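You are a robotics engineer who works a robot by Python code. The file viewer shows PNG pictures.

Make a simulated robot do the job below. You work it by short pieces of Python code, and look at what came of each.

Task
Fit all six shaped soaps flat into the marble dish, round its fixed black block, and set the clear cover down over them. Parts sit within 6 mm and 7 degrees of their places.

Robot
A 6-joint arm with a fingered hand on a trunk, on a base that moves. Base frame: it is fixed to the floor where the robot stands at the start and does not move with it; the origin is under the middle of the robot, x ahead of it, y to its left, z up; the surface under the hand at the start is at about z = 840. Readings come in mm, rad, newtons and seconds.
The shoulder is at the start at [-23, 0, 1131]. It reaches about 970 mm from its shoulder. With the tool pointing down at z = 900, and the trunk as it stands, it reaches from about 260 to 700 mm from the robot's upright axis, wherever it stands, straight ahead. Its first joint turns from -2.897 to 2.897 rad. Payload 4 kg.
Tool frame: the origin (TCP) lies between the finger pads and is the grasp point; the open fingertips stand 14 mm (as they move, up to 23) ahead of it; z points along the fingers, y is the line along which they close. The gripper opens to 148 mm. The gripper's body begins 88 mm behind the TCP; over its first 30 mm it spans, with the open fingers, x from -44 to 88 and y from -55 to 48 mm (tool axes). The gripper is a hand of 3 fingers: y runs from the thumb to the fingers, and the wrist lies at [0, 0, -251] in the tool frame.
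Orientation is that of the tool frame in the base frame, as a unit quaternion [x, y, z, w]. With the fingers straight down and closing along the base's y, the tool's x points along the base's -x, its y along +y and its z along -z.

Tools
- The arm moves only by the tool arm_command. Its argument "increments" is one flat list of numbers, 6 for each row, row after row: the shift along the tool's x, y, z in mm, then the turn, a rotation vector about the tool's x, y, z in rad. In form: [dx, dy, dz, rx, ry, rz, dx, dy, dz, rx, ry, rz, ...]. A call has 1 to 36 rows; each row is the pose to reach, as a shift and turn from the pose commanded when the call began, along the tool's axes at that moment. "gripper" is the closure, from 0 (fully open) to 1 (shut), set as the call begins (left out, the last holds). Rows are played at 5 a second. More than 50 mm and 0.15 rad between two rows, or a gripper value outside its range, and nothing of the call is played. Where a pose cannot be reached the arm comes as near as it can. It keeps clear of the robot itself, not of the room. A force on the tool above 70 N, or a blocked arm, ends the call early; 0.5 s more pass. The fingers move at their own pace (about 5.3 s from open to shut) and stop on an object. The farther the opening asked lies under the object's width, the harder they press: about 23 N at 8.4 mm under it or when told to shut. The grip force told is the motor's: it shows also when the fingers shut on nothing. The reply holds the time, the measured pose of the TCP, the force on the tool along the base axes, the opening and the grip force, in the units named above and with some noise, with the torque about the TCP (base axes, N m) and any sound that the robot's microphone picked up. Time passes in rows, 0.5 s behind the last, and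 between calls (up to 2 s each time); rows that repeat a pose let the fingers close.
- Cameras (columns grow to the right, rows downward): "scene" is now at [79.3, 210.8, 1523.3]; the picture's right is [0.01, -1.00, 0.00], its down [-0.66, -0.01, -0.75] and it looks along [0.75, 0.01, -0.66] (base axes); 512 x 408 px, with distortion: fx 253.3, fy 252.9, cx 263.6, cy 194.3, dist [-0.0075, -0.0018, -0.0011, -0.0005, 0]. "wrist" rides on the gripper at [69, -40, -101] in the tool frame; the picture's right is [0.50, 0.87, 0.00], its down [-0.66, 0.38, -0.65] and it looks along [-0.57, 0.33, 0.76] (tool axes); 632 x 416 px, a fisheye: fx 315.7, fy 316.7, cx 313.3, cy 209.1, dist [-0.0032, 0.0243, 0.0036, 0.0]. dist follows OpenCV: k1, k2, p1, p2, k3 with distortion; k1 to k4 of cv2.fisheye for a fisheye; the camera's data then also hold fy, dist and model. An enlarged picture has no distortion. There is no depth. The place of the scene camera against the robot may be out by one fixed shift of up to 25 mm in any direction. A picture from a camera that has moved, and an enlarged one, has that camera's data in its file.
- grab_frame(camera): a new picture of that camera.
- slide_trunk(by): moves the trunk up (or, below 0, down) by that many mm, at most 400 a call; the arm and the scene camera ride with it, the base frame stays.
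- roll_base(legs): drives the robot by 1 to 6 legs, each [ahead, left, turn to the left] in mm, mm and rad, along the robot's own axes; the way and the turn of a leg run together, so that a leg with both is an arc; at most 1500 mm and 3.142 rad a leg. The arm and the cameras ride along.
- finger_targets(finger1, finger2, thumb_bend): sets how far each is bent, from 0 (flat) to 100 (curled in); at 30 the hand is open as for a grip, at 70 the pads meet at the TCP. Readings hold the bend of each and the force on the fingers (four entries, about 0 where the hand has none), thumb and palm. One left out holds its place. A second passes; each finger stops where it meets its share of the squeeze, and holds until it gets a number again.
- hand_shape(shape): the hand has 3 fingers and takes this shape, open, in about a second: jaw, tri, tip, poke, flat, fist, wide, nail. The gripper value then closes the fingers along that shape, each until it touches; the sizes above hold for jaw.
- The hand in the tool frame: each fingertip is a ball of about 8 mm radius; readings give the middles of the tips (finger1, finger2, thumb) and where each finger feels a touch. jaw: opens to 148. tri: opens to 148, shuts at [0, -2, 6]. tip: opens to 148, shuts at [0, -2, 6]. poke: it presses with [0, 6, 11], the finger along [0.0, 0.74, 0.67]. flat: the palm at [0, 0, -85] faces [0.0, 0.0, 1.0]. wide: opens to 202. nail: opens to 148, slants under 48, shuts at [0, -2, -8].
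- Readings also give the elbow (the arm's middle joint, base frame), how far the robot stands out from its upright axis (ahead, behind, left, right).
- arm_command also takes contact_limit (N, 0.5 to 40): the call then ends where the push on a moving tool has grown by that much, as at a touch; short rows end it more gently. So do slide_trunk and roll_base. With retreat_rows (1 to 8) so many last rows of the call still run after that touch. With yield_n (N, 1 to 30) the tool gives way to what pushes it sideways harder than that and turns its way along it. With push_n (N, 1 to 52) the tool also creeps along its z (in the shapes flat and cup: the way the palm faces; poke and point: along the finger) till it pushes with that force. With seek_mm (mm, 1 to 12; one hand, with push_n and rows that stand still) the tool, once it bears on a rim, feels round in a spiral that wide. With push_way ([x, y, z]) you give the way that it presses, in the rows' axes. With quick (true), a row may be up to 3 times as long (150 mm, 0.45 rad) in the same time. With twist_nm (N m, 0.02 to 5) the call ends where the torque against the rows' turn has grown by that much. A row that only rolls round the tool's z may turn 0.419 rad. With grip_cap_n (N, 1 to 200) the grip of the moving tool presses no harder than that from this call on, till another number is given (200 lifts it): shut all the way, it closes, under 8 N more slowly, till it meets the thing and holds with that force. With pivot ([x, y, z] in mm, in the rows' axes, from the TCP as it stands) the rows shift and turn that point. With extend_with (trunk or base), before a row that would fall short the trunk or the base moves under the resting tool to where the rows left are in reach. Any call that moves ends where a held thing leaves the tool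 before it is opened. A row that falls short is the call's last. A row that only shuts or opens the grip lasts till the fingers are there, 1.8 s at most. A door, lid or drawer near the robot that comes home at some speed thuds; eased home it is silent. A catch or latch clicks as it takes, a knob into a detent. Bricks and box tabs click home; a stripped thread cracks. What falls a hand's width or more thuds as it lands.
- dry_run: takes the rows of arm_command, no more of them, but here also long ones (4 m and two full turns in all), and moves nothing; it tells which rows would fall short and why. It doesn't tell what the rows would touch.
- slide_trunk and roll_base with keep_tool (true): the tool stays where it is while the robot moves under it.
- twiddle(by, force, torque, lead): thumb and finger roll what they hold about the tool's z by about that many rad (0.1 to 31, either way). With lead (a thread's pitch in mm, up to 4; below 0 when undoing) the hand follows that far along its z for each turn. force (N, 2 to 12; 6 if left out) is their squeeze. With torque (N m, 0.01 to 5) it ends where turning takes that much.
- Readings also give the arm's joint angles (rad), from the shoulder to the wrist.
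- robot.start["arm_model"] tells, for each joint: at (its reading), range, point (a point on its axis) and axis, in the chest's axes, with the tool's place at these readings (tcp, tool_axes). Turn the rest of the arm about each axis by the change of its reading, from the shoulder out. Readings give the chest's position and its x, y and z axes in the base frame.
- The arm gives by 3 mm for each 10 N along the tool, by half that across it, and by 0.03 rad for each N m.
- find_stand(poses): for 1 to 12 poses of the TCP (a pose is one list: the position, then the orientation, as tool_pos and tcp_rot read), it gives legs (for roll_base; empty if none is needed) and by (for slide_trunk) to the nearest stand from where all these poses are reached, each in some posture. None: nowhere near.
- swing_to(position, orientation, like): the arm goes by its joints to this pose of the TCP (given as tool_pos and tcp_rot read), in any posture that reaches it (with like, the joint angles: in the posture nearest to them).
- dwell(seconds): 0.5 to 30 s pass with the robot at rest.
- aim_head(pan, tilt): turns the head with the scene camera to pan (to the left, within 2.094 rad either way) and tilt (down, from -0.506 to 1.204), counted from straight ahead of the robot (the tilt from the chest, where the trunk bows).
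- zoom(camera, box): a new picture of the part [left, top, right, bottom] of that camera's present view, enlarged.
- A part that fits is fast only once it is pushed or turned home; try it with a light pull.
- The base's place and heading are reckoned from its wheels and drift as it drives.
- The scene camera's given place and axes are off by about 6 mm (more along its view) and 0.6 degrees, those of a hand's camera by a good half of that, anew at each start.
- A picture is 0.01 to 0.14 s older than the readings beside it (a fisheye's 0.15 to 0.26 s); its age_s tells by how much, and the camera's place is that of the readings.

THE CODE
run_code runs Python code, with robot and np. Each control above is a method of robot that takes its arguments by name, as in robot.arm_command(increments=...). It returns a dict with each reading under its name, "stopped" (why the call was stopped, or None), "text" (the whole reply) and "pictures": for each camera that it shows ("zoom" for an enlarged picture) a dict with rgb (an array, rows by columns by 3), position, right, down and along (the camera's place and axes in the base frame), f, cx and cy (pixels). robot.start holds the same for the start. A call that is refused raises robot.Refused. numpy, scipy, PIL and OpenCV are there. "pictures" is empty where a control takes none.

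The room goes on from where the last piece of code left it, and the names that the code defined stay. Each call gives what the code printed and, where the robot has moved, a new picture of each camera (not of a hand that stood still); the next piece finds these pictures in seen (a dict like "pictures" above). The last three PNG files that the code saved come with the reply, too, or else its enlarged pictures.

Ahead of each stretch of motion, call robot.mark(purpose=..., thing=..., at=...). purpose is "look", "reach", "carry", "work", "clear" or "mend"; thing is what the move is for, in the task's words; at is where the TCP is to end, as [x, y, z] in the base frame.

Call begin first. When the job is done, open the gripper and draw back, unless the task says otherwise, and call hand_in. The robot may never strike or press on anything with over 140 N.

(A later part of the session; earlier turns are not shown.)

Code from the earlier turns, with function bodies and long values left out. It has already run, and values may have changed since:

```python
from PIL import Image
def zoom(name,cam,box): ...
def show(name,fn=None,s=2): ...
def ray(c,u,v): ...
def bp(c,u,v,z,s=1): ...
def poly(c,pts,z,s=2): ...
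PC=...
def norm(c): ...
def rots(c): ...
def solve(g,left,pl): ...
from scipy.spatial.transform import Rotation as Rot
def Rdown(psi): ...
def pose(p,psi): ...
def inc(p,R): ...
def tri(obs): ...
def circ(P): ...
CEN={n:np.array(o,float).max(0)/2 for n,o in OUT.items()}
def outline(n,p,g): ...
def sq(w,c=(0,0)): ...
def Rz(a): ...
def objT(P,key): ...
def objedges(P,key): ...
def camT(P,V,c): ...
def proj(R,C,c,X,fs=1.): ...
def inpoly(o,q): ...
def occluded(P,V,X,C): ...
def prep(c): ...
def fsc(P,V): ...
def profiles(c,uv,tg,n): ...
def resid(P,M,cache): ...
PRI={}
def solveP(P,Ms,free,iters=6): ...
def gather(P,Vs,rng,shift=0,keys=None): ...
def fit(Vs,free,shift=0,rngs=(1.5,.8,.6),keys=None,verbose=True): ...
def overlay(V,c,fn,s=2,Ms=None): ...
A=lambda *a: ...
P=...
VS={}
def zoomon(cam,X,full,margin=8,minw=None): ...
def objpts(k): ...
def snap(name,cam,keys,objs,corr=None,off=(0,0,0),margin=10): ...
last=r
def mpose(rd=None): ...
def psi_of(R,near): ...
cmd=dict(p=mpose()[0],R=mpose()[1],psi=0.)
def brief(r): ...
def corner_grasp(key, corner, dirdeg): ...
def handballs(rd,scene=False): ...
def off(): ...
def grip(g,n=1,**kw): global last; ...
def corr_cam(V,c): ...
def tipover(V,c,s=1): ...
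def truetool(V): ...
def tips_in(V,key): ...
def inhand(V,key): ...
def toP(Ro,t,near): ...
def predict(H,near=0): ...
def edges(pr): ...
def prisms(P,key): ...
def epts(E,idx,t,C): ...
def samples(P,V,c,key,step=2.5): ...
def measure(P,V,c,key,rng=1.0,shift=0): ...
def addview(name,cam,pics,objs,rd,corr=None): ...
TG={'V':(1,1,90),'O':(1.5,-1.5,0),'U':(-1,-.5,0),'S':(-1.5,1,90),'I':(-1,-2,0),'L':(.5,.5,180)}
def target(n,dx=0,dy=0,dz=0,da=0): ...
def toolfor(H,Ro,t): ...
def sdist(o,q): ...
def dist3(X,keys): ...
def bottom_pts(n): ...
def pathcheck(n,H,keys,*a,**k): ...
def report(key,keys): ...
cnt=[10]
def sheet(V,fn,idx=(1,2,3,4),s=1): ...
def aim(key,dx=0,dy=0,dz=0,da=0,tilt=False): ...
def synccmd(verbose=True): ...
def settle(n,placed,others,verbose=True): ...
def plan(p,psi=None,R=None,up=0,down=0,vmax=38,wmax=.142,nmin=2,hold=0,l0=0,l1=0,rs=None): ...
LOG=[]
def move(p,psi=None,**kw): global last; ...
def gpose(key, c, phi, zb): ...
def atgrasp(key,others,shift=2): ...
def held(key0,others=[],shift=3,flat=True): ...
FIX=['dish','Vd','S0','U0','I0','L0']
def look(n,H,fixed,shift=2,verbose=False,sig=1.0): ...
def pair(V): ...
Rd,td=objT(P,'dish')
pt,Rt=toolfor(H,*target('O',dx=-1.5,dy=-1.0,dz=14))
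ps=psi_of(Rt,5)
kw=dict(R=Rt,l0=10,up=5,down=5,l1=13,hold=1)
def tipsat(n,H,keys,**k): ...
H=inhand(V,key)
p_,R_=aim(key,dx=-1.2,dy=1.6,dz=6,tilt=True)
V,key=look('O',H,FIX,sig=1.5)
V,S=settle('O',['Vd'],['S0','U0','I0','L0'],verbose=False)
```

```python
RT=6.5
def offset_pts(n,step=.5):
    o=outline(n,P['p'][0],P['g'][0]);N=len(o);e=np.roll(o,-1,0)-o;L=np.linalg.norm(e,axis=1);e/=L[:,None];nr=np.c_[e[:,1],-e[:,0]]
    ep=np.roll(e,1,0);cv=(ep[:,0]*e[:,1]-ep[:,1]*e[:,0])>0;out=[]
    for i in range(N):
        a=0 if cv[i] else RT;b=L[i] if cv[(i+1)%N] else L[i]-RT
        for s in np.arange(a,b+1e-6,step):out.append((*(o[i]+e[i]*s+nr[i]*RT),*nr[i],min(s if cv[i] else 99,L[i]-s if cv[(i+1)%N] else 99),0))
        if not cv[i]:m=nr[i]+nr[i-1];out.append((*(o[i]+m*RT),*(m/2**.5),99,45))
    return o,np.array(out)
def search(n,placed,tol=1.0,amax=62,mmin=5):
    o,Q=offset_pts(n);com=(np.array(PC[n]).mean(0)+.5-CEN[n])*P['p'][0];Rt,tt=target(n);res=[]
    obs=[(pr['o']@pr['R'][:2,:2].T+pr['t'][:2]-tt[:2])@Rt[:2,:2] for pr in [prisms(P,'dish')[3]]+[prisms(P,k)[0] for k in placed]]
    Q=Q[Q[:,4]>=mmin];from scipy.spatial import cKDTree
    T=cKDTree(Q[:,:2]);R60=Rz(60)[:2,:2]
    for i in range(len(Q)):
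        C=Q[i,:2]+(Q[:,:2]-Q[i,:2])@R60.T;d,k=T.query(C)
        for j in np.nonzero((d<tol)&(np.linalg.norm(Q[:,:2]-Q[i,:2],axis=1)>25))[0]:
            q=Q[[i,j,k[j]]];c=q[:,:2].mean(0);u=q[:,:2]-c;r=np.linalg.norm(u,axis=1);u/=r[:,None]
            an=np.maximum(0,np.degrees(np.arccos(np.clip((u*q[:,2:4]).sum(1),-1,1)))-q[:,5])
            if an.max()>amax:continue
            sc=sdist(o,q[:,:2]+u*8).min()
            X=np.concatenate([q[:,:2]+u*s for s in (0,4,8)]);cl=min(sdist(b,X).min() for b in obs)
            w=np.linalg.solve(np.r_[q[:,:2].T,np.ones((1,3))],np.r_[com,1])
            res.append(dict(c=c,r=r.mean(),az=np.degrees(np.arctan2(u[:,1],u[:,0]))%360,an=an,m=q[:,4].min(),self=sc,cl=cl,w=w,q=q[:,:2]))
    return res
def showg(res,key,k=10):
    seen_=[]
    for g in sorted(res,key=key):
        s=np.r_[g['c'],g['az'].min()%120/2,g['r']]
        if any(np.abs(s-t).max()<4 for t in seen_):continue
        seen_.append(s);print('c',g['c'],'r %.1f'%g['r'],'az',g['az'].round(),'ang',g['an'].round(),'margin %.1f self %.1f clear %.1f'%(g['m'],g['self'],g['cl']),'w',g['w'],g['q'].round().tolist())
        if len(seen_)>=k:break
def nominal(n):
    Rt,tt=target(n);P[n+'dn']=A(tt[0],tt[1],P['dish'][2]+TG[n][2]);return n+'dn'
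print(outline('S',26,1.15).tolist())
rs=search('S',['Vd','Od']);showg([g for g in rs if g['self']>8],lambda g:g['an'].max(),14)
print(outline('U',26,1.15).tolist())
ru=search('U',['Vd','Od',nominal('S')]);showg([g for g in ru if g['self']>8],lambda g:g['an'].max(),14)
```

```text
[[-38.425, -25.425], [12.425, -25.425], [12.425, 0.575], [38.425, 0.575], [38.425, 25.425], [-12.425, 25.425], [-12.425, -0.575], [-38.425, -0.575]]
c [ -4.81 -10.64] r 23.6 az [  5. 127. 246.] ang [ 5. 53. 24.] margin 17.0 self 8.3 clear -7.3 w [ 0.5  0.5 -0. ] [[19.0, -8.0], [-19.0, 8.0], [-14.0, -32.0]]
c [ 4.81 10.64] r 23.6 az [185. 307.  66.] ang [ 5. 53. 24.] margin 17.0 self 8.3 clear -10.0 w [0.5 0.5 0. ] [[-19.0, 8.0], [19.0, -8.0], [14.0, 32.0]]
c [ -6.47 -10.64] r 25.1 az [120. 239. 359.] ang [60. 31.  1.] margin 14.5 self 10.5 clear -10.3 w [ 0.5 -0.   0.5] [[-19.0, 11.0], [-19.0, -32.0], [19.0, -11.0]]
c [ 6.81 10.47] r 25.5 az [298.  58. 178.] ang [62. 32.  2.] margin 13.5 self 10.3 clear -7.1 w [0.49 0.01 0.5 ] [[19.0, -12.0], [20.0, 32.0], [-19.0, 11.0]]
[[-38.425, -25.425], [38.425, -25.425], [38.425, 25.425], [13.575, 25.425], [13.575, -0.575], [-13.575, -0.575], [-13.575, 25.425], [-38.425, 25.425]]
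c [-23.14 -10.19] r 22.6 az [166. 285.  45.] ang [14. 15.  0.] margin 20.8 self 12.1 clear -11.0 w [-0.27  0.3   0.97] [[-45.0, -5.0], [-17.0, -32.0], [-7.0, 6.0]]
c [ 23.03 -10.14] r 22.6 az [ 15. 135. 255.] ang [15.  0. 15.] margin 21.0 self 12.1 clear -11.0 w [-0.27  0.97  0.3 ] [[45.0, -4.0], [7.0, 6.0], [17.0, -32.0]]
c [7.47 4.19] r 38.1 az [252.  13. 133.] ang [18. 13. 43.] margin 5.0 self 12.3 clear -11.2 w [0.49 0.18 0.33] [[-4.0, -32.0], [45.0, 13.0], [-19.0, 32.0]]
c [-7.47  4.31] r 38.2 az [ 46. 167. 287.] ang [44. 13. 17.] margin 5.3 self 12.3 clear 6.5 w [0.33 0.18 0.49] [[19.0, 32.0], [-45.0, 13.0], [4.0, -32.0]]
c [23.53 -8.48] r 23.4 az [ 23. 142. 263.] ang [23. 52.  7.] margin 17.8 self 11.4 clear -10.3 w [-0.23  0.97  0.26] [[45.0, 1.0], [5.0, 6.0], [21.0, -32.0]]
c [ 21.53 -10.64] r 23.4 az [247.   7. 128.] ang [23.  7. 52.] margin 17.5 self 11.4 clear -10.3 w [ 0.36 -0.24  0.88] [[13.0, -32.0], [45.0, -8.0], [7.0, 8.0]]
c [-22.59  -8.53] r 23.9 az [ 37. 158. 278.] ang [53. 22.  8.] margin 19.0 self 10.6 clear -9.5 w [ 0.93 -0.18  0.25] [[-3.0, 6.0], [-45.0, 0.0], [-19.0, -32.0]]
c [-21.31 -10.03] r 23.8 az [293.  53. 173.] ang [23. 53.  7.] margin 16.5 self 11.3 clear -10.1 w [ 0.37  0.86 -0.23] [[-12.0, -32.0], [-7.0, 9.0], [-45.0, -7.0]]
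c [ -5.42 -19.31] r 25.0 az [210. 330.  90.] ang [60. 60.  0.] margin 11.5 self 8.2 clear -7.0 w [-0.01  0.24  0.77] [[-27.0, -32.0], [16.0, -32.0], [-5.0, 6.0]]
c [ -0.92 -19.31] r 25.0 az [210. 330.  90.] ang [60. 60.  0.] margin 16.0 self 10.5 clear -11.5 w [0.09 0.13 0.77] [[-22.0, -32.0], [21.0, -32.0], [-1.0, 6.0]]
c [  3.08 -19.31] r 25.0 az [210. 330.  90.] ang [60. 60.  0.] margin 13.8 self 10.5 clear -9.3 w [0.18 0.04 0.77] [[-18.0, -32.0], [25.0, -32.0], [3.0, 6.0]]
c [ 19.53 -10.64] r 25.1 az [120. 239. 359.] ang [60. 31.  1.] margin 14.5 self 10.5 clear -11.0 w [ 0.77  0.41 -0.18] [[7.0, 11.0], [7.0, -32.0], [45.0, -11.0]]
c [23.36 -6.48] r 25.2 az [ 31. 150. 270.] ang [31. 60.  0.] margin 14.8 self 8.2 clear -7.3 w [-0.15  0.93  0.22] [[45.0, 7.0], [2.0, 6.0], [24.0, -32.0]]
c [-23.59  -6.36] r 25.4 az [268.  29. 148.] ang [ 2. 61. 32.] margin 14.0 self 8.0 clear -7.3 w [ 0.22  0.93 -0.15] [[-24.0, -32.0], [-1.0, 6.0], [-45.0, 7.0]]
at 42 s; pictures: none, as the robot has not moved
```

```python
def search2(n,placed,amax=40,mmin=6,rmin=16,rmax=62,step=2,azs=range(0,120,3)):
    o=outline(n,P['p'][0],P['g'][0]);oo=outline(n,P['p'][0],P['g'][0]-2*RT);N=len(o);com=(np.array(PC[n]).mean(0)+.5-CEN[n])*P['p'][0];Rt,tt=target(n);res=[]
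    e=np.roll(o,-1,0)-o;L=np.linalg.norm(e,axis=1);e/=L[:,None];nr=np.c_[e[:,1],-e[:,0]];ep=np.roll(e,1,0);cv=(ep[:,0]*e[:,1]-ep[:,1]*e[:,0])>0
    Lo=np.linalg.norm(np.roll(oo,-1,0)-oo,axis=1)
    obs=[(pr['o']@pr['R'][:2,:2].T+pr['t'][:2]-tt[:2])@Rt[:2,:2] for pr in [prisms(P,'dish')[3]]+[prisms(P,k)[0] for k in placed]]
    C=np.array([(x,y) for x in np.arange(-36,37,step) for y in np.arange(-36,37,step)],float)
    for a0 in azs:
        az=a0+np.array([0,120,240]);U=np.c_[np.cos(np.radians(az)),np.sin(np.radians(az))];RR=[];AN=[];MM=[]
        for u in U:
            dn=nr@u;t=((oo[None]-C[:,None])*nr).sum(2)/np.where(abs(dn)<1e-6,1e-6,dn);s=((C[:,None]+t[...,None]*u-oo)*e).sum(2)
            t=np.where((dn>1e-3)&(s>=0)&(s<=Lo),t,-99);i=t.argmax(1);j=np.arange(len(C));s=s[j,i]
            an=np.degrees(np.arccos(np.clip(dn[i],-1,1)));cc=((~cv[i])&(s<1.2)&(dn[i-1]>0))|((~cv[(i+1)%N])&(Lo[i]-s<1.2)&(dn[(i+1)%N]>0))
            RR.append(t[j,i]);AN.append(np.where(cc,0,an));MM.append(np.minimum(np.where(cv[i],s-RT,99),np.where(cv[(i+1)%N],Lo[i]-s-RT,99)))
        RR,AN,MM=map(np.transpose,(RR,AN,MM))
        for k in np.nonzero((RR.min(1)>rmin)&(RR.max(1)<rmax)&(AN.max(1)<=amax)&(MM.min(1)>=mmin))[0]:
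            q=C[k]+U*RR[k][:,None];X=np.concatenate([q+U*s for s in (0,4,8)])
            res.append(dict(c=C[k],r=RR[k],az=az,an=AN[k],m=MM[k].min(),self=sdist(o,q+U*8).min(),cl=min(sdist(b,X).min() for b in obs),w=np.linalg.solve(np.r_[q.T,np.ones((1,3))],np.r_[com,1]),q=q))
    return res
def showg(res,key,k=10):
    seen_=[]
    for g in sorted(res,key=key):
        s=np.r_[g['c'],g['az'][0]/2]
        if any(np.abs(s-t).max()<4 for t in seen_):continue
        seen_.append(s);print('c',g['c'],'r',g['r'].round(1),'az',g['az'],'ang',g['an'].round(),'margin %.1f self %.1f clear %.1f'%(g['m'],g['self'],g['cl']),'w',g['w'],g['q'].round().astype(int).tolist())
        if len(seen_)>=k:break
rs=search2('S',['Vd','Od']);showg([g for g in rs if g['self']>9 and g['cl']>11 and g['w'].min()>0],lambda g:np.ptp(g['r'])+.3*g['an'].max(),12)
print()
ru=search2('U',['Vd','Od','Sdn'],amax=45);showg([g for g in ru if g['self']>9 and g['cl']>10.5 and g['w'].min()>0],lambda g:np.ptp(g['r'])+.3*g['an'].max(),12)
```

```text
c [14.  6.] r [31.1 32.  41.5] az [  6 126 246] ang [ 6. 36. 24.] margin 7.6 self 13.0 clear 12.0 w [0.08 0.45 0.47] [[45, 9], [-5, 32], [-3, -32]]
c [6. 0.] r [42.6 30.8 32.1] az [ 24 144 264] ang [24. 36.  6.] margin 7.3 self 13.0 clear 11.9 w [0.18 0.47 0.36] [[45, 17], [-19, 18], [3, -32]]
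c [ 6. -4.] r [41.7 32.1 28.3] az [ 21 141 261] ang [21. 39.  9.] margin 9.2 self 12.7 clear 12.9 w [0.2  0.49 0.32] [[45, 11], [-19, 16], [2, -32]]
c [-18.  -6.] r [42.6 27.  30.9] az [ 63 183 303] ang [27.  3. 33.] margin 6.8 self 13.2 clear 11.3 w [0.5 0.  0.5] [[1, 32], [-45, -7], [-1, -32]]
c [10.  8.] r [35.  28.5 44.8] az [  3 123 243] ang [ 3. 33. 27.] margin 6.9 self 13.2 clear 12.4 w [0.15 0.4  0.45] [[45, 10], [-6, 32], [-10, -32]]
c [14. 10.] r [31.3 28.2 44.9] az [  9 129 249] ang [ 9. 39. 21.] margin 8.7 self 12.7 clear 16.6 w [0.06 0.46 0.48] [[45, 15], [-4, 32], [-2, -32]]
c [ 6. -8.] r [42.6 30.8 24.1] az [ 24 144 264] ang [24. 36.  6.] margin 8.8 self 13.0 clear 11.0 w [0.21 0.55 0.24] [[45, 9], [-19, 10], [3, -32]]
c [ 2. -4.] r [46.  26.9 28.3] az [ 21 141 261] ang [21. 39.  9.] margin 11.9 self 12.7 clear 14.8 w [0.22 0.49 0.29] [[45, 12], [-19, 13], [-2, -32]]
c [2. 0.] r [46.  26.9 32.3] az [ 21 141 261] ang [21. 39.  9.] margin 8.5 self 12.7 clear 17.6 w [0.21 0.44 0.34] [[45, 16], [-19, 17], [-3, -32]]
c [-16. -10.] r [47.1 29.  26.1] az [ 63 183 303] ang [27.  3. 33.] margin 10.9 self 13.2 clear 11.9 w [0.49 0.04 0.47] [[5, 32], [-45, -12], [-2, -32]]
c [14. 10.] r [30.9 25.3 48.4] az [  0 120 240] ang [ 0. 30. 30.] margin 9.4 self 13.4 clear 12.6 w [0.09 0.44 0.47] [[45, 10], [1, 32], [-10, -32]]
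c [18. 10.] r [26.9 25.3 48.4] az [  0 120 240] ang [ 0. 30. 30.] margin 9.4 self 13.4 clear 12.6 w [0.01 0.49 0.5 ] [[45, 10], [5, 32], [-6, -32]]

c [-4.  2.] r [40.3 41.8 35.7] az [ 48 168 288] ang [42. 12. 18.] margin 9.4 self 12.4 clear 10.5 w [0.31 0.23 0.46] [[23, 32], [-45, 11], [7, -32]]
c [0. 2.] r [38.5 45.5 36.3] az [ 51 171 291] ang [39.  9. 21.] margin 10.7 self 12.7 clear 11.8 w [0.28 0.28 0.44] [[24, 32], [-45, 9], [13, -32]]
c [4. 2.] r [37.  49.2 37.1] az [ 54 174 294] ang [36.  6. 24.] margin 12.2 self 13.0 clear 13.3 w [0.26 0.33 0.41] [[26, 32], [-45, 7], [19, -32]]
c [ 0. -2.] r [41.9 45.2 32.8] az [ 54 174 294] ang [36.  6. 24.] margin 11.1 self 13.0 clear 12.2 w [0.3  0.29 0.41] [[25, 32], [-45, 3], [13, -32]]
c [-4. -2.] r [43.7 41.4 32.1] az [ 51 171 291] ang [39.  9. 21.] margin 9.9 self 12.7 clear 11.0 w [0.32 0.24 0.44] [[23, 32], [-45, 4], [7, -32]]
c [ 4. -2.] r [39.2 48.9 34.6] az [ 60 180 300] ang [30.  0. 30.] margin 10.0 self 13.4 clear 11.2 w [0.3  0.33 0.36] [[24, 32], [-45, -2], [21, -32]]
c [0. 6.] r [34.9 45.9 39.9] az [ 48 168 288] ang [42. 12. 18.] margin 9.8 self 12.4 clear 10.9 w [0.26 0.27 0.47] [[23, 32], [-45, 16], [12, -32]]
c [ 2. -6.] r [43.8 46.9 29.9] az [ 60 180 300] ang [30.  0. 30.] margin 10.3 self 13.4 clear 11.5 w [0.33 0.31 0.36] [[24, 32], [-45, -6], [17, -32]]
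c [8. 2.] r [37.  53.2 37.1] az [ 54 174 294] ang [36.  6. 24.] margin 8.7 self 13.0 clear 14.0 w [0.24 0.36 0.4 ] [[30, 32], [-45, 8], [23, -32]]
c [ 8. -2.] r [39.2 52.9 34.6] az [ 60 180 300] ang [30.  0. 30.] margin 10.8 self 13.4 clear 11.1 w [0.29 0.37 0.34] [[28, 32], [-45, -2], [25, -32]]
c [4. 6.] r [34.9 50.  39.9] az [ 48 168 288] ang [42. 12. 18.] margin 9.0 self 12.4 clear 12.1 w [0.23 0.31 0.47] [[27, 32], [-45, 16], [16, -32]]
c [ 4. -2.] r [43.7 49.5 32.1] az [ 51 171 291] ang [39.  9. 21.] margin 7.0 self 12.7 clear 15.4 w [0.27 0.33 0.41] [[31, 32], [-45, 6], [15, -32]]
at 42 s; pictures: none, as the robot has not moved
```

```python
P['S0'][2]+=180
pg,ps=gpose('S0',(5,-2.5),144,14.3);print(pg,ps)
kw=dict(l0=18,up=22,down=25,l1=32,hold=1)
def tipsopen(r): return np.array([[r*np.cos(a),r*np.sin(a),6] for a in np.radians([30,150,270])])
sv=last['fingertips'];last['fingertips']=tipsopen(51.5)
pathcheck(None,None,['dish','Vd','Od','S0'],pg,ps,**kw);last['fingertips']=sv
robot.mark(purpose='reach',thing='purple S-shaped soap',at=[float(x) for x in pg])
move(pg,ps,gripper=1-87/148,**kw)
V=atgrasp('S0',['dish','Od','Vd'])
Image.fromarray(tipover(V,V['pics'][0],1.2)).save('o1.png')
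```

```text
[ 793.08 -125.56  873.11] 44.91893807058335
11 rows; piece  tip centres {'dishbase': 15.1, 'dishrim': 17.23, 'dishblock': 57.26, 'Vd': 21.3, 'Od': 18.2, 'S0': 13.62}
t 44.5 stop None | p [ 795.3 -127.1  873.6] psi 44.67 tilt [0.21 0.09] | cmd [ 793.08 -125.56  873.11] 44.92
   F [0.2, 0.2, 1.0] M [-0.05, -0.04, 0.0] w 85.9 grip 0.1 ff [0.0, 0.0, 0.0, 0.0, 0.0, 0.1] bend [47.0, 47.0, 47.0] tips [[44.2, 24.5, 6.8], [-44.4, 26.0, 6.3], [0.7, -50.3, 5.7]]
   q [0.281, 0.857, 0.0, 1.258, 0.049, 0.899, -2.656] chest [158.9, 44.5, 1134.1] [211.4, 41.8, 0.004]
   > joints allow a turn about the tool's z of: [5.585, -0.349]
true-read [1.27 0.91 0.23]
[[ 47.34  18.67  14.  ]
 [ -3.88 -53.63  14.9 ]
 [-38.69  27.88  15.34]]
at 45 s; pictures: scene, wrist, o1.png
```

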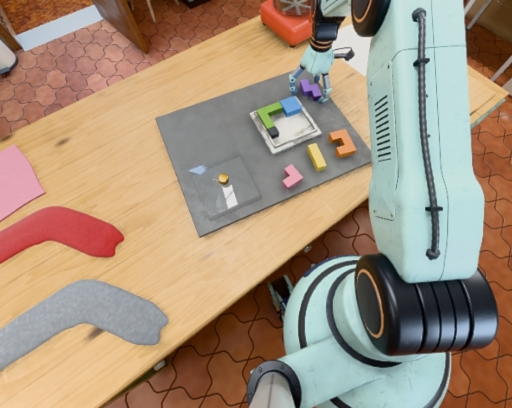

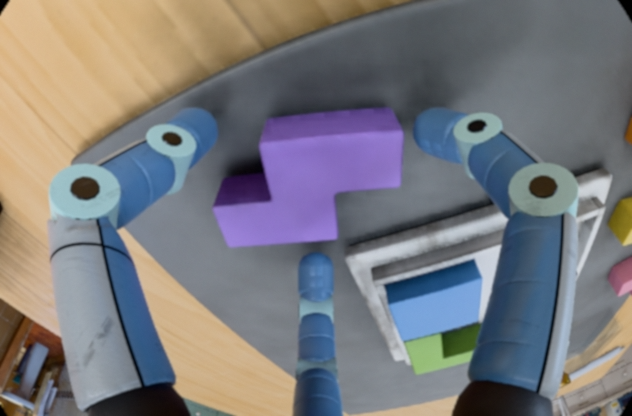

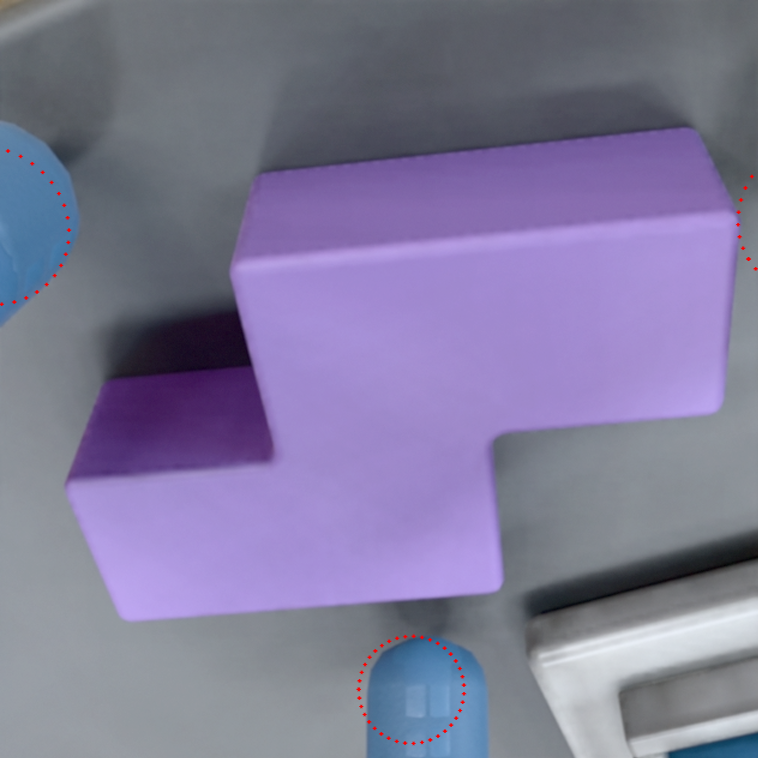

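```python
def bend(r): return float(30+(82-r)/1.85)
def fingers(r1,r2,rt):
    global last
    last=robot.finger_targets(finger1=bend(r1),finger2=bend(r2),thumb_bend=bend(rt));brief(last)
    print('   r',[round(float(np.hypot(*t[:2])),1) for t in last['fingertips']]);return last
fingers(46.1-2.7,29.7-2.7,26.9-2.7)
V,key=held('S0')
overlay(V,V['pics'][0],'o1.png',1.2);
```

```text
t 45.8 stop None | p [ 795.3 -127.4  873.4] psi 44.67 tilt [0.21 0.09] | cmd [ 793.08 -125.56  873.11] 44.92
   F [0.1, 0.2, 0.6] M [0.02, 0.01, 0.0] w 58.8 grip 0.1 ff [0.0, 0.1, 0.0, 0.1, 0.0, 0.1] bend [50.0, 51.0, 54.0] tips [[38.8, 22.5, 6.0], [-36.9, 21.3, 7.0], [-0.1, -40.0, 7.1]]
   q [0.281, 0.857, 0.0, 1.258, 0.049, 0.899, -2.656] chest [158.9, 44.4, 1134.1] [211.4, 41.8, 0.004]
   > mean force: [0.03, 0.26, -0.1]
   r [44.9, 42.6, 40.0]
Sg25 [ 797.45 -129.1   171.03  853.28   -0.04    0.07] +- [0.1  0.14 0.17 0.16 0.28 0.26]
w25/Sg25 n136 0.02
[[ 42.41  15.43  14.1 ]
 [ -3.48 -44.79  13.55]
 [-30.99  21.2   13.29]]
at 46 s; pictures: scene, wrist, o1.png
```

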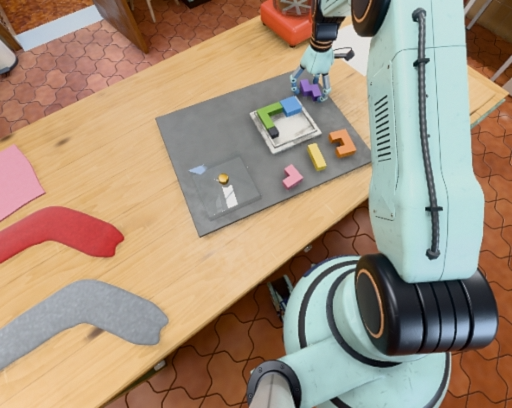

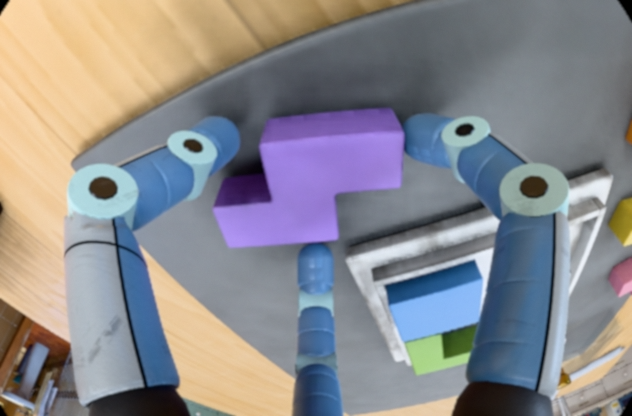

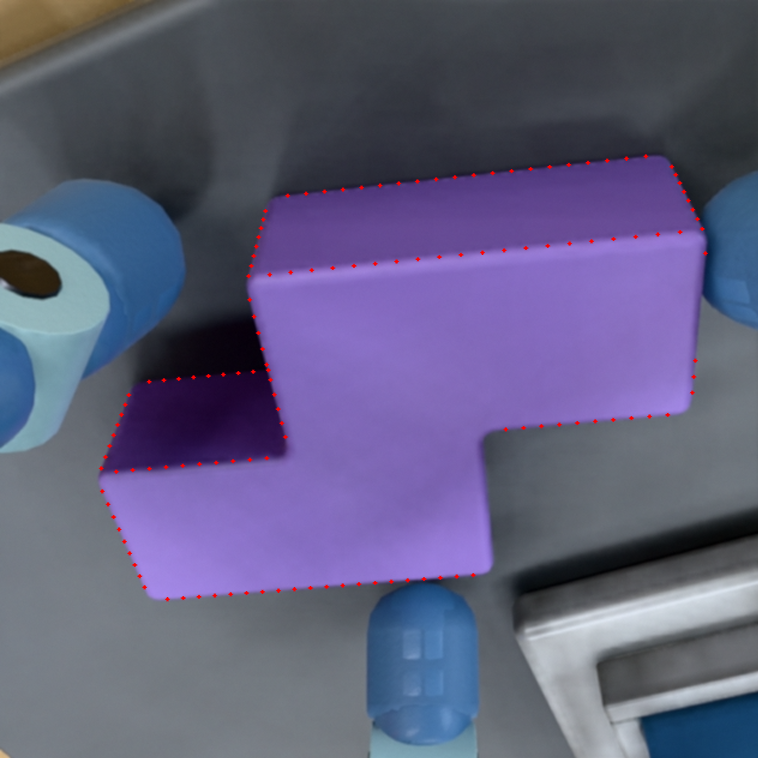

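```python
def dwell(s):
    global last
    last=robot.dwell(seconds=s);brief(last);print('   r',[round(float(np.hypot(*t[:2])),1) for t in last['fingertips']])
dwell(1.8)
def held(key0,others=[],shift=3):
    cnt[0]+=1;key='%sg%d'%(key0[0],cnt[0]);P[key]=np.r_[P[key0],P['zm'][0],0,0] if len(P[key0])==3 else P[key0].copy()
    prev=P['c_w%d'%(cnt[0]-1)].copy()
    V=snap('w%d'%cnt[0],'wrist',[key]+others,[key]+others,margin=20);P['c_'+V['name']]=prev
    if others:fit([V],['c_'+V['name']],shift=2,keys=others,verbose=False);print('true-cmd',truetool(V)[0]-cmd['p'])
    PRI[key]=(P[key].copy(),[4,4,4,.6,.6,.6])
    fit([V],[key],shift=shift,keys=[key],rngs=(2,1,.6));print(tips_in(V,key));return V,key
V,key=held('S0',['dish','Od','Vd'])
overlay(V,V['pics'][0],'o1.png',1.2);
```

```text
t 47.6 stop None | p [ 795.3 -127.3  873.6] psi 44.67 tilt [0.21 0.09] | cmd [ 793.08 -125.56  873.11] 44.92
   F [0.4, 0.4, 0.7] M [-0.05, 0.01, 0.01] w 48.6 grip 3.7 ff [2.6, 1.7, 0.1, 0.0, 3.2, 0.0] bend [49.0, 57.0, 61.0] tips [[40.4, 22.9, 7.0], [-28.4, 16.4, 6.4], [-0.3, -24.8, 4.9]]
   q [0.281, 0.859, 0.0, 1.258, 0.049, 0.901, -2.656] chest [158.9, 44.5, 1134.1] [211.4, 41.8, 0.004]
   > mean force: [-0.05, 0.15, 0.03]
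   > touch: [[36.8, 17.9, 6.9], [-23.0, 11.6, 6.4], [4.5, -19.8, 6.0]]
   r [46.4, 32.8, 24.8]
true-cmd [ 3.58 -0.75  0.53]
Sg26 [ 793.74 -127.86  171.96  853.02   -0.09   -0.03] +- [0.11 0.18 0.21 0.2  0.3  0.29]
w26/Sg26 n114 0.02
[[ 40.    16.28  13.39]
 [ -6.91 -34.46  14.38]
 [-22.6   12.89  15.73]]
at 48 s; pictures: scene, wrist, o1.png
```

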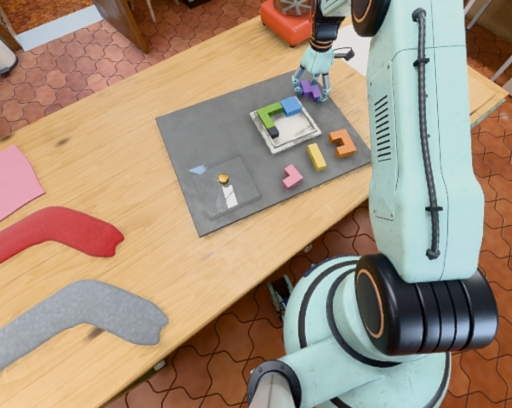

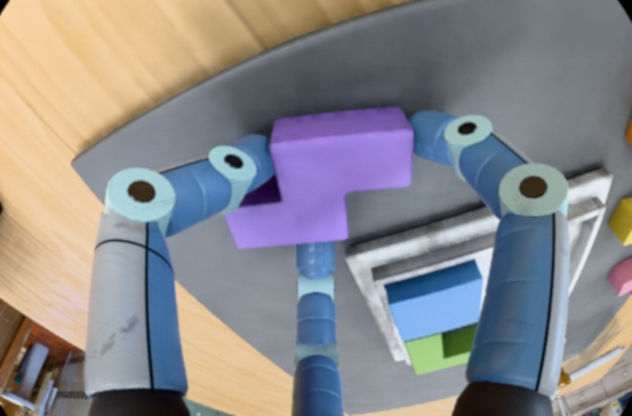

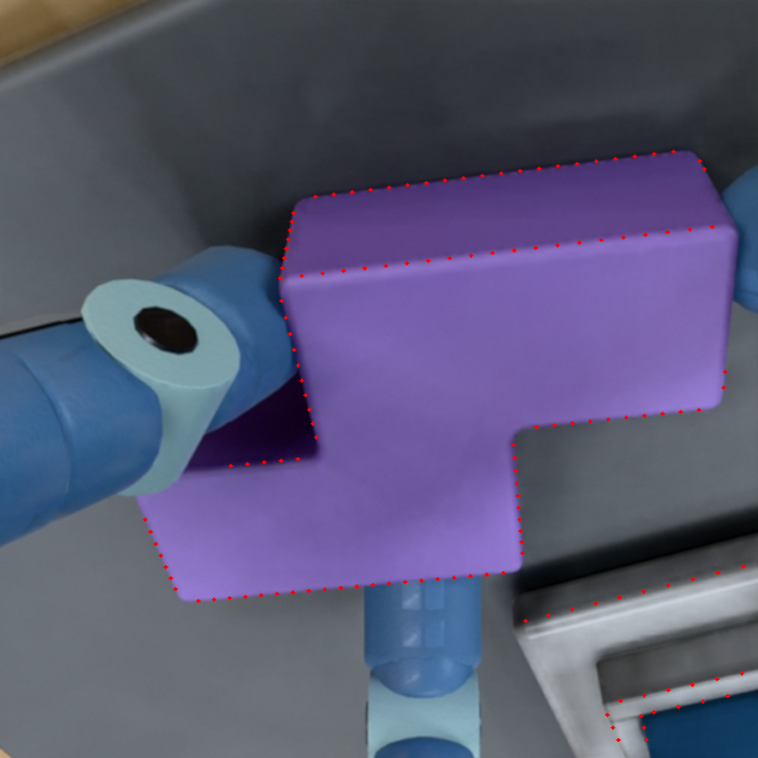

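```python
for n,V_ in VS.items():
    if V_['cam']=='wrist':
        p,R=mpose(V_['rd']);c=V_['pics'][0];Rc=np.array([c['right'],c['down'],c['along']]).T
        if n=='w0':Rc0=R.T@Rc
        print(n,R.T@(c['position']-p),np.degrees(Rot.from_matrix(R.T@Rc@Rc0.T).as_rotvec()),P['c_'+n],truetool(V_)[0]-p)
print(P['he'])
```

```text
w0 [ 69.1  -40.4  -99.42] [-0. -0. -0.] [-1.8   1.26  1.14 -0.08 -0.01  0.06] [ 2.49 -0.66  0.06]
w1 [  68.68  -40.46 -100.92] [-0.1   0.03  0.01] [ 0.06 -0.44  0.31 -0.08 -0.04 -0.06] [ 0.01 -0.02 -0.42]
w2 [  68.07  -39.44 -100.18] [ 0.05  0.08 -0.08] [ 0.71  0.28 -0.18  0.03  0.1   0.02] [ 0.84 -0.37  0.29]
w3 [  66.45  -39.05 -100.98] [ 0.03  0.02 -0.22] [ 0.15 -1.22 -0.18  0.   -0.08  0.04] [ 0.36  0.97 -0.66]
w4 [ 66.97 -39.65 -99.27] [-0.03 -0.13 -0.13] [-0.08  0.72 -1.76  0.09 -0.03  0.03] [0.2  0.74 1.68]
w5 [  68.37  -40.33 -100.98] [ 0.12  0.02 -0.07] [ 0.21  0.75 -0.51 -0.01  0.04 -0.  ] [ 0.15 -0.36  0.9 ]
w6 [  68.37  -40.33 -101.08] [ 0.12  0.03 -0.07] [0.3  0.16 0.46 0.   0.05 0.02] [ 0.2  -0.56 -0.24]
w7 [  68.45  -40.21 -100.16] [-0.04 -0.1  -0.16] [-0.48  0.29  0.01  0.05 -0.01  0.04] [-0.5   0.08  0.11]
w11 [ 68.63 -40.45 -99.73] [ 0.04  0.05 -0.05] [-0.44  0.05  0.56 -0.02  0.01 -0.05] [ 0.36 -0.5  -0.36]
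w12 [ 67.04 -39.74 -98.16] [ 0.08  0.   -0.22] [-0.17  0.91 -0.14  0.02 -0.12  0.  ] [ 0.49 -0.5   0.68]
w13 [ 68.48 -41.31 -99.95] [ 0.09  0.01 -0.19] [-0.27 -0.01  0.14  0.02 -0.09  0.02] [-0.03 -0.46 -0.14]
w14 [  67.74  -40.33 -100.16] [ 0.09  0.02 -0.1 ] [ 0.02  0.48  0.56 -0.   -0.04 -0.03] [ 0.71 -0.19 -0.11]
w15 [  67.74  -40.33 -100.26] [ 0.11  0.05 -0.1 ] [ 0.19  0.37  0.4  -0.06 -0.01  0.01] [0.66 0.06 0.02]
w16 [ 67.59 -39.87 -99.65] [-0.04 -0.01  0.03] [ 0.15  1.08  1.23 -0.02  0.01  0.01] [ 1.55 -0.6  -0.19]
w17 [ 67.56 -40.   -99.65] [-0.05 -0.02  0.02] [ 0.15  1.08  1.23 -0.02  0.01  0.01] [ 1.55 -0.6  -0.19]
w18 [ 67.89 -39.43 -99.07] [ 0.06 -0.06 -0.06] [-0.37  0.7  -0.42  0.01  0.02 -0.05] [-0.13 -0.39  0.76]
w19 [ 67.72 -41.34 -99.89] [ 0.08 -0.21  0.07] [ 0.61  0.46  1.77 -0.02 -0.19  0.29] [ 1.11 -1.12 -1.01]
w20 [ 68.07 -40.71 -99.61] [ 0.01 -0.08 -0.13] [-0.07 -0.44  1.12  0.05 -0.02  0.08] [ 0.12 -0.31 -1.19]
w21 [  68.43  -41.22 -100.  ] [ 0.19 -0.1  -0.07] [ 0.66  1.63 -0.68 -0.05 -0.    0.06] [0.32 1.05 1.64]
w22 [  69.41  -40.73 -100.1 ] [ 0.09  0.07 -0.18] [-0.86  1.71 -0.15 -0.06 -0.09  0.12] [ 1.67 -0.05  1.31]
w23 [ 69.64 -40.16 -99.07] [ 0.08 -0.12  0.02] [-0.36  0.63  1.   -0.04 -0.05  0.1 ] [ 1.22  0.34 -0.3 ]
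w24 [ 71.89 -37.98 -99.41] [ 0.12 -0.02 -0.03] [-0.97  0.93  0.62 -0.06 -0.01  0.04] [1.27 0.91 0.23]
w25 [ 71.82 -37.91 -99.51] [ 0.13 -0.01  0.  ] [-0.97  0.93  0.62 -0.06 -0.01  0.04] [1.27 0.91 0.23]
w26 [ 71.82 -37.91 -99.51] [0.1  0.03 0.  ] [-0.89  0.89  0.83 -0.06 -0.07  0.03] [1.36 0.98 0.04]
[-1.1  -0.45  3.9  -0.13  0.23  0.27]
at 48 s; pictures: none, as the robot has not moved
```

```python
D=[];RR_=[]
for n,V_ in VS.items():
    if V_['cam']=='wrist' and n not in('w0','w17','w25'):
        p,R=mpose(V_['rd']);Rc,C=camT(P,V_,V_['pics'][0]);D.append(R.T@(C-p));RR_.append(R.T@Rc)
        print(n,D[-1],np.degrees(Rot.from_matrix(R.T@Rc@Rc0.T).as_rotvec()))
D=np.array(D);CT=np.median(D,0);CR=Rot.from_matrix(RR_).mean().as_matrix();print(CT,D.std(0))
def truetool(V):
    Rc,C=camT(P,V,V['pics'][0]);R=Rc@CR.T;return C-R@CT,R
for n,k in [('w6','V2'),('w7','V3'),('w11','Vh11'),('w14','Vh14'),('w17','Og17'),('w21','Oh21'),('w22','Oh22'),('w26',key)]:
    T=tips_in(VS[n],k);print(n,sdist(outline(k[0],26,1.15),T[:,:2]),T[:,2])
for n,V_ in VS.items():
    if V_['cam']=='wrist':
        c=[l[0] for l in LOG if np.abs(np.array(l[1])-V_['rd']['tool_pos']).max()<.01]
        print(n,'true-read',truetool(V_)[0]-mpose(V_['rd'])[0],'true-cmd',truetool(V_)[0]-c[0]['p'] if c else '')
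```

```text
w1 [ 66.37 -40.31 -97.15] [-0.45 -0.01  0.04]
w2 [ 65.89 -38.63 -97.26] [-0.38  0.21 -0.07]
w3 [ 64.97 -39.28 -97.07] [-0.31  0.07 -0.09]
w4 [ 65.   -39.88 -97.82] [-0.35  0.01 -0.03]
w5 [ 65.82 -39.89 -98.62] [-0.28  0.08 -0.05]
w6 [ 65.7  -39.71 -97.59] [-0.3   0.12 -0.04]
w7 [ 65.55 -40.35 -97.09] [-0.4   0.02 -0.07]
w11 [ 65.6  -40.47 -96.09] [-0.31  0.08 -0.04]
w12 [ 63.98 -39.44 -95.62] [-0.2   0.04 -0.09]
w13 [ 65.82 -41.35 -96.59] [-0.22  0.07 -0.06]
w14 [ 64.66 -39.79 -96.8 ] [-0.24  0.06 -0.04]
w15 [ 64.91 -39.75 -96.95] [-0.29  0.06 -0.03]
w16 [ 63.8  -38.77 -96.18] [-0.43  0.04  0.08]
w18 [ 65.02 -39.47 -96.6 ] [-0.29  0.   -0.06]
w19 [ 64.24 -39.91 -95.62] [-0.34 -0.14  0.47]
w20 [ 65.23 -40.4  -95.24] [-0.37  0.04 -0.01]
w21 [ 65.61 -40.12 -98.33] [-0.24 -0.06  0.03]
w22 [ 65.49 -40.72 -98.08] [-0.32  0.09  0.02]
w23 [ 66.02 -39.76 -95.49] [-0.33 -0.07  0.19]
w24 [ 67.99 -38.12 -96.3 ] [-0.3   0.    0.05]
w26 [ 67.87 -37.93 -96.21] [-0.27  0.02  0.12]
[ 65.55 -39.79 -96.8 ] [1.02 0.81 0.93]
w6 [6.23 7.08 6.35] [12.28 13.23 12.34]
w7 [6.27 7.02 6.43] [12.14 13.14 12.3 ]
w11 [6.38 7.07 6.35] [12.14 13.05 12.31]
w14 [6.34 7.17 6.24] [11.92 12.99 12.24]
w17 [6.18 5.87 7.55] [14.05 12.43 13.84]
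w21 [4.63 6.1  7.91] [14.02 12.62 14.77]
w22 [6.47 5.99 8.01] [12.87 12.63 14.88]
w26 [5.45 7.1  6.3 ] [12.75 13.69 15.09]
w0 true-read [ 1.38 -1.06 -0.56] true-cmd 
w1 true-read [-0.72 -0.32  0.5 ] true-cmd 
w2 true-read [ 1.42 -0.62  0.3 ] true-cmd 
w3 true-read [ 0.04 -0.77  0.23] true-cmd 
w4 true-read [-0.44 -0.35  1.07] true-cmd 
w5 true-read [0.28 0.28 1.74] true-cmd 
w6 true-read [0.34 0.09 0.68] true-cmd 
w7 true-read [-0.15  0.27  0.38] true-cmd 
w11 true-read [-0.53 -0.36 -0.76] true-cmd 
w12 true-read [ 1.32 -0.73 -1.27] true-cmd 
w13 true-read [-1.32 -1.03 -0.3 ] true-cmd 
w14 true-read [ 0.58 -0.56 -0.08] true-cmd 
w15 true-read [ 0.47 -0.32  0.11] true-cmd 
w16 true-read [ 1.94 -0.87 -0.53] true-cmd [ 0.43 -0.02 -0.85]
w17 true-read [ 1.86 -0.96 -0.53] true-cmd 
w18 true-read [ 0.42 -0.5  -0.17] true-cmd [ 0.36 -1.62 -0.14]
w19 true-read [-0.38 -1.96 -0.98] true-cmd [-0.82 -2.01 -0.45]
w20 true-read [-0.45 -0.33 -1.54] true-cmd [-0.88 -1.07 -1.21]
w21 true-read [ 0.14 -0.44  1.6 ] true-cmd [-0.13 -0.45  0.02]
w22 true-read [ 0.09 -0.91  1.24] true-cmd [ 0.52 -1.29  0.8 ]
w23 true-read [-0.15 -0.17 -1.16] true-cmd 
w24 true-read [-2.8  -0.51 -0.49] true-cmd [-0.58 -2.04  0.  ]
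w25 true-read [-2.75 -0.44 -0.39] true-cmd 
w26 true-read [-2.74 -0.38 -0.62] true-cmd
at 48 s; pictures: none, as the robot has not moved
```

```python
BIAS=np.array([-.2,-1.2,-.2])
def aim(V,key,dx=0,dy=0,dz=0,da=0,tilt=False):
    Ro,t=objT(P,key);Rt,tt=target(key[0],dx,dy,dz,da);D=Rt@Ro.T
    if not tilt:D=Rz(toP(D,np.zeros(3),0)[2])
    p=truetool(V)[0];e=(p-cmd['p'])-BIAS
    return cmd['p']+(tt+D@(p-t)-p)+.3*e,D@cmd['R']
H=inhand(V,key)
pt,Rt=toolfor(H,*target('S',dx=-2.3,dy=-2.5,dz=14));ps=psi_of(Rt,-30);print(pt,ps,np.degrees(Rt[:2,2]))
kw=dict(R=Rt,l0=26,up=35,down=25,l1=16,hold=1)
pathcheck('S',H,['dish','Vd','Od','U0','I0'],pt,ps,**kw)
tipsat('S',H,['dish','Vd','Od'],dx=0,dy=1,dz=5)
```

```text
[657.99  17.07 898.99] -31.4989002892014 [ 0.21 -0.19]
16 rows; piece {'dishbase': 14.0, 'dishrim': 3.61, 'dishblock': 3.58, 'Vd': 5.77, 'Od': 16.16, 'U0': 93.98, 'I0': 48.55} tip centres {'dishbase': 20.52, 'dishrim': 16.36, 'dishblock': 20.71, 'Vd': 20.75, 'Od': 30.26, 'U0': 103.05, 'I0': 57.6}
  tip in dish [-57.18  70.88  17.75] {'dishbase': 17.75, 'dishrim': 7.39, 'dishblock': 20.0, 'Vd': 45.16, 'Od': 110.29}
  tip in dish [-6.48 23.93 18.69] {'dishbase': 18.69, 'dishrim': 42.57, 'dishblock': 17.35, 'Vd': 16.56, 'Od': 42.44}
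  tip in dish [-53.83   8.28  20.09] {'dishbase': 20.09, 'dishrim': 15.32, 'dishblock': 35.06, 'Vd': 52.52, 'Od': 71.48}
at 48 s; pictures: none, as the robot has not moved
```

```python
robot.mark(purpose='carry',thing='purple S-shaped soap',at=[float(x) for x in toolfor(H,*target('S',dz=6))[0]])
kw=dict(R=Rt,l0=28,up=40,down=30,l1=18,hold=1)
move(pt-BIAS,ps,**kw)
FIX=['dish','Vd','Od','U0','I0','L0']
V,key=look('S',H,FIX,sig=1.2,shift=3);pair(V)
```

```text
t 51.1 stop None | p [657.4  18.7 898.5] psi -31.21 tilt [ 0.3 -0.2] | cmd [658.19  18.27 899.19] -31.50
   F [0.6, 0.5, -1.3] M [0.0, 0.0, -0.01] w 48.6 grip 3.4 ff [2.6, 1.4, 0.0, 0.0, 3.0, 0.0] bend [49.0, 57.0, 61.0] tips [[40.4, 22.9, 7.0], [-28.4, 16.4, 6.4], [-0.3, -24.8, 4.9]]
   q [0.056, 0.48, 0.0, 1.95, 0.003, 0.579, -1.082] chest [159.0, 44.4, 1134.1] [211.4, 41.8, 0.004]
   > touch: [[36.7, 17.9, 6.2], [-23.3, 12.3, 5.2], [3.5, -20.2, 5.7]]
   > joints allow a turn about the tool's z of: [4.014, -1.92]
true tool - read [-0.22 -0.83  0.48]  true - cmd [-1.   -0.4  -0.21]
Vd [-0.1   0.82] 0.16; Od [0.67 0.56] 0.03; 
Sh27 off its place: dx -3.72 dy -1.83 ang -0.09 height 14.11 tilt -0.14 -0.76
   now {'dishbase': 13.67, 'dishrim': 3.28, 'dishblock': 3.12, 'Vd': 6.03, 'Od': 31.59}
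   if lowered {'dishbase': 3.0, 'dishrim': -2.15, 'dishblock': 3.12, 'Vd': 6.03, 'Od': 31.59}
tips [ 43.95  17.53  12.88  -2.72 -33.44  13.18 -18.64  13.81  15.11]
at 51 s; pictures: scene, wrist, o1.png, o2.png
```

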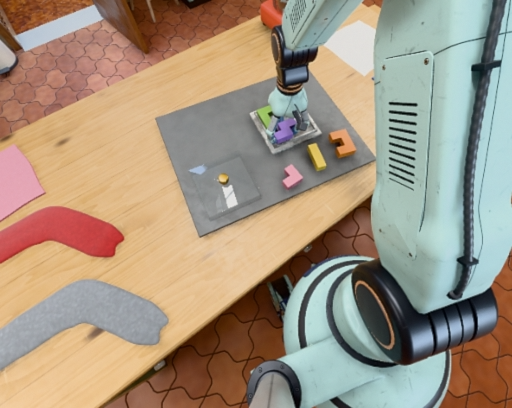

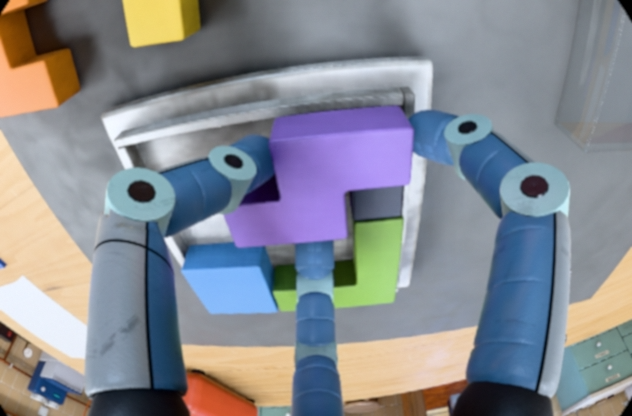

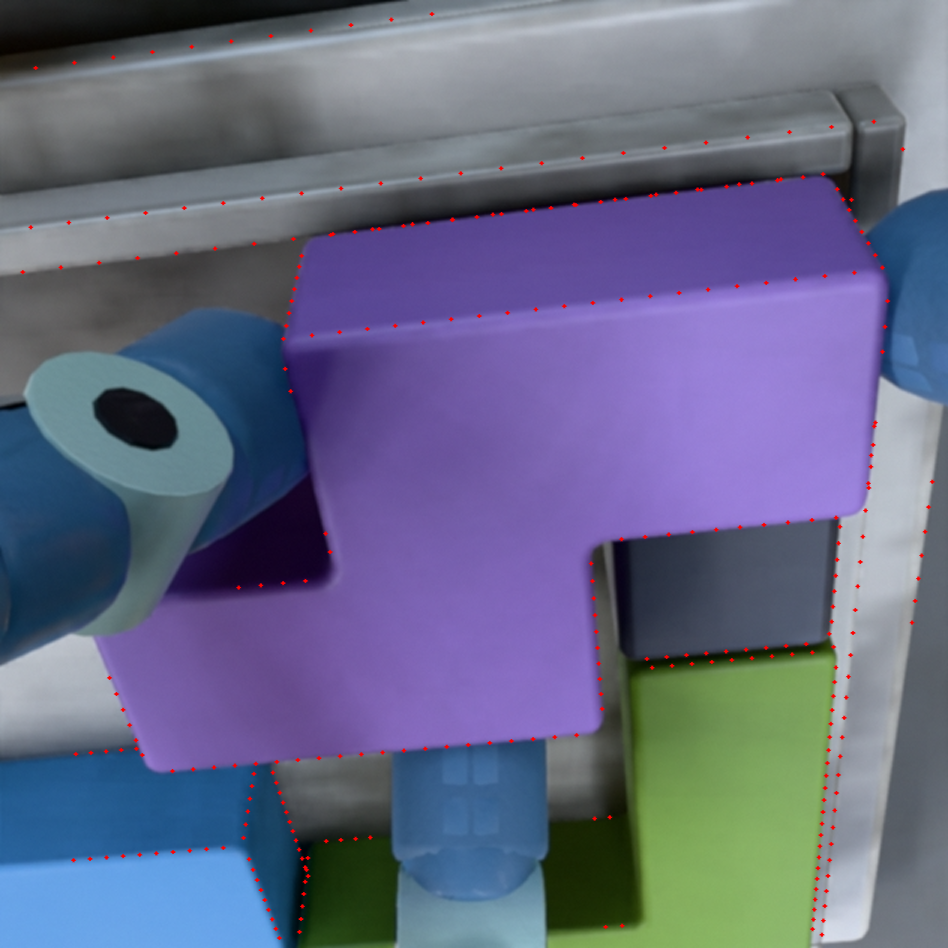

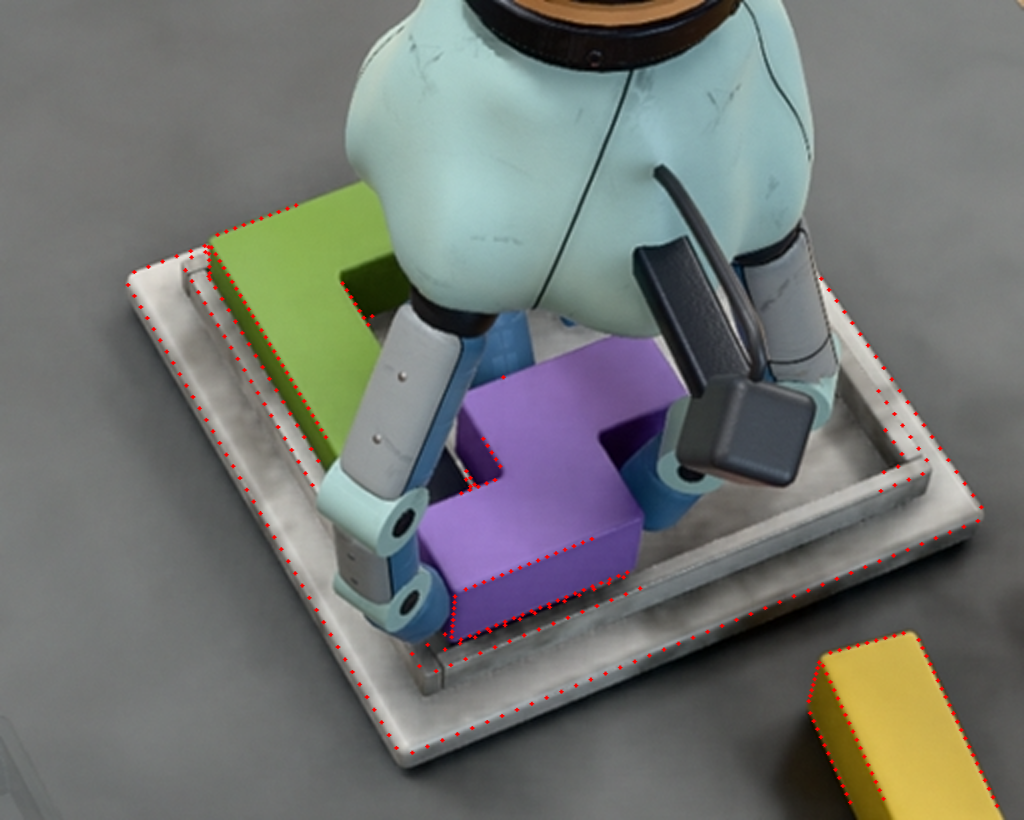

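```python
H=inhand(V,key)
p_,R_=aim(V,key,dx=.5,dy=-.4,dz=6.3,tilt=True)
move(p_,R=R_,l1=6.5,vmax=2.5,hold=1,contact_limit=4)
V,key=look('S',H,FIX,sig=1.0,shift=3);pair(V)
```

```text
t 52.5 stop None | p [660.7  19.5 890.4] psi -31.58 tilt [-0.58  0.05] | cmd [662.26  20.35 891.37] -31.41
   F [0.1, -0.3, -1.2] M [-0.01, 0.02, 0.02] w 48.6 grip 3.6 ff [2.6, 1.3, 0.0, 0.0, 3.3, 0.0] bend [49.0, 57.0, 61.0] tips [[40.4, 22.9, 7.0], [-28.4, 16.4, 6.4], [-0.3, -24.8, 4.9]]
   q [0.052, 0.508, 0.0, 1.923, 0.012, 0.592, -1.08] chest [159.0, 44.4, 1134.1] [211.4, 41.8, 0.004]
   > touch: [[37.3, 18.5, 5.6], [-23.4, 10.9, 6.2], [3.9, -20.1, 5.5]]
   > joints allow a turn about the tool's z of: [4.014, -1.92]
true tool - read [-0.22  0.19  1.85]  true - cmd [-1.79 -0.66  0.87]
Vd [-0.18  0.82] 0.11; Od [0.65 0.54] 0.14; 
Sh28 off its place: dx -0.44 dy -0.19 ang -0.33 height 7.24 tilt 0.20 -0.18
   now {'dishbase': 7.11, 'dishrim': 0.75, 'dishblock': 1.47, 'Vd': 2.59, 'Od': 28.4}
   if lowered {'dishbase': 3.0, 'dishrim': 0.75, 'dishblock': 1.47, 'Vd': 2.59, 'Od': 28.4}
tips [ 43.92  17.51  13.04  -2.83 -33.39  13.25 -18.67  13.88  15.27]
at 53 s; pictures: scene, wrist, o1.png, o2.png
```

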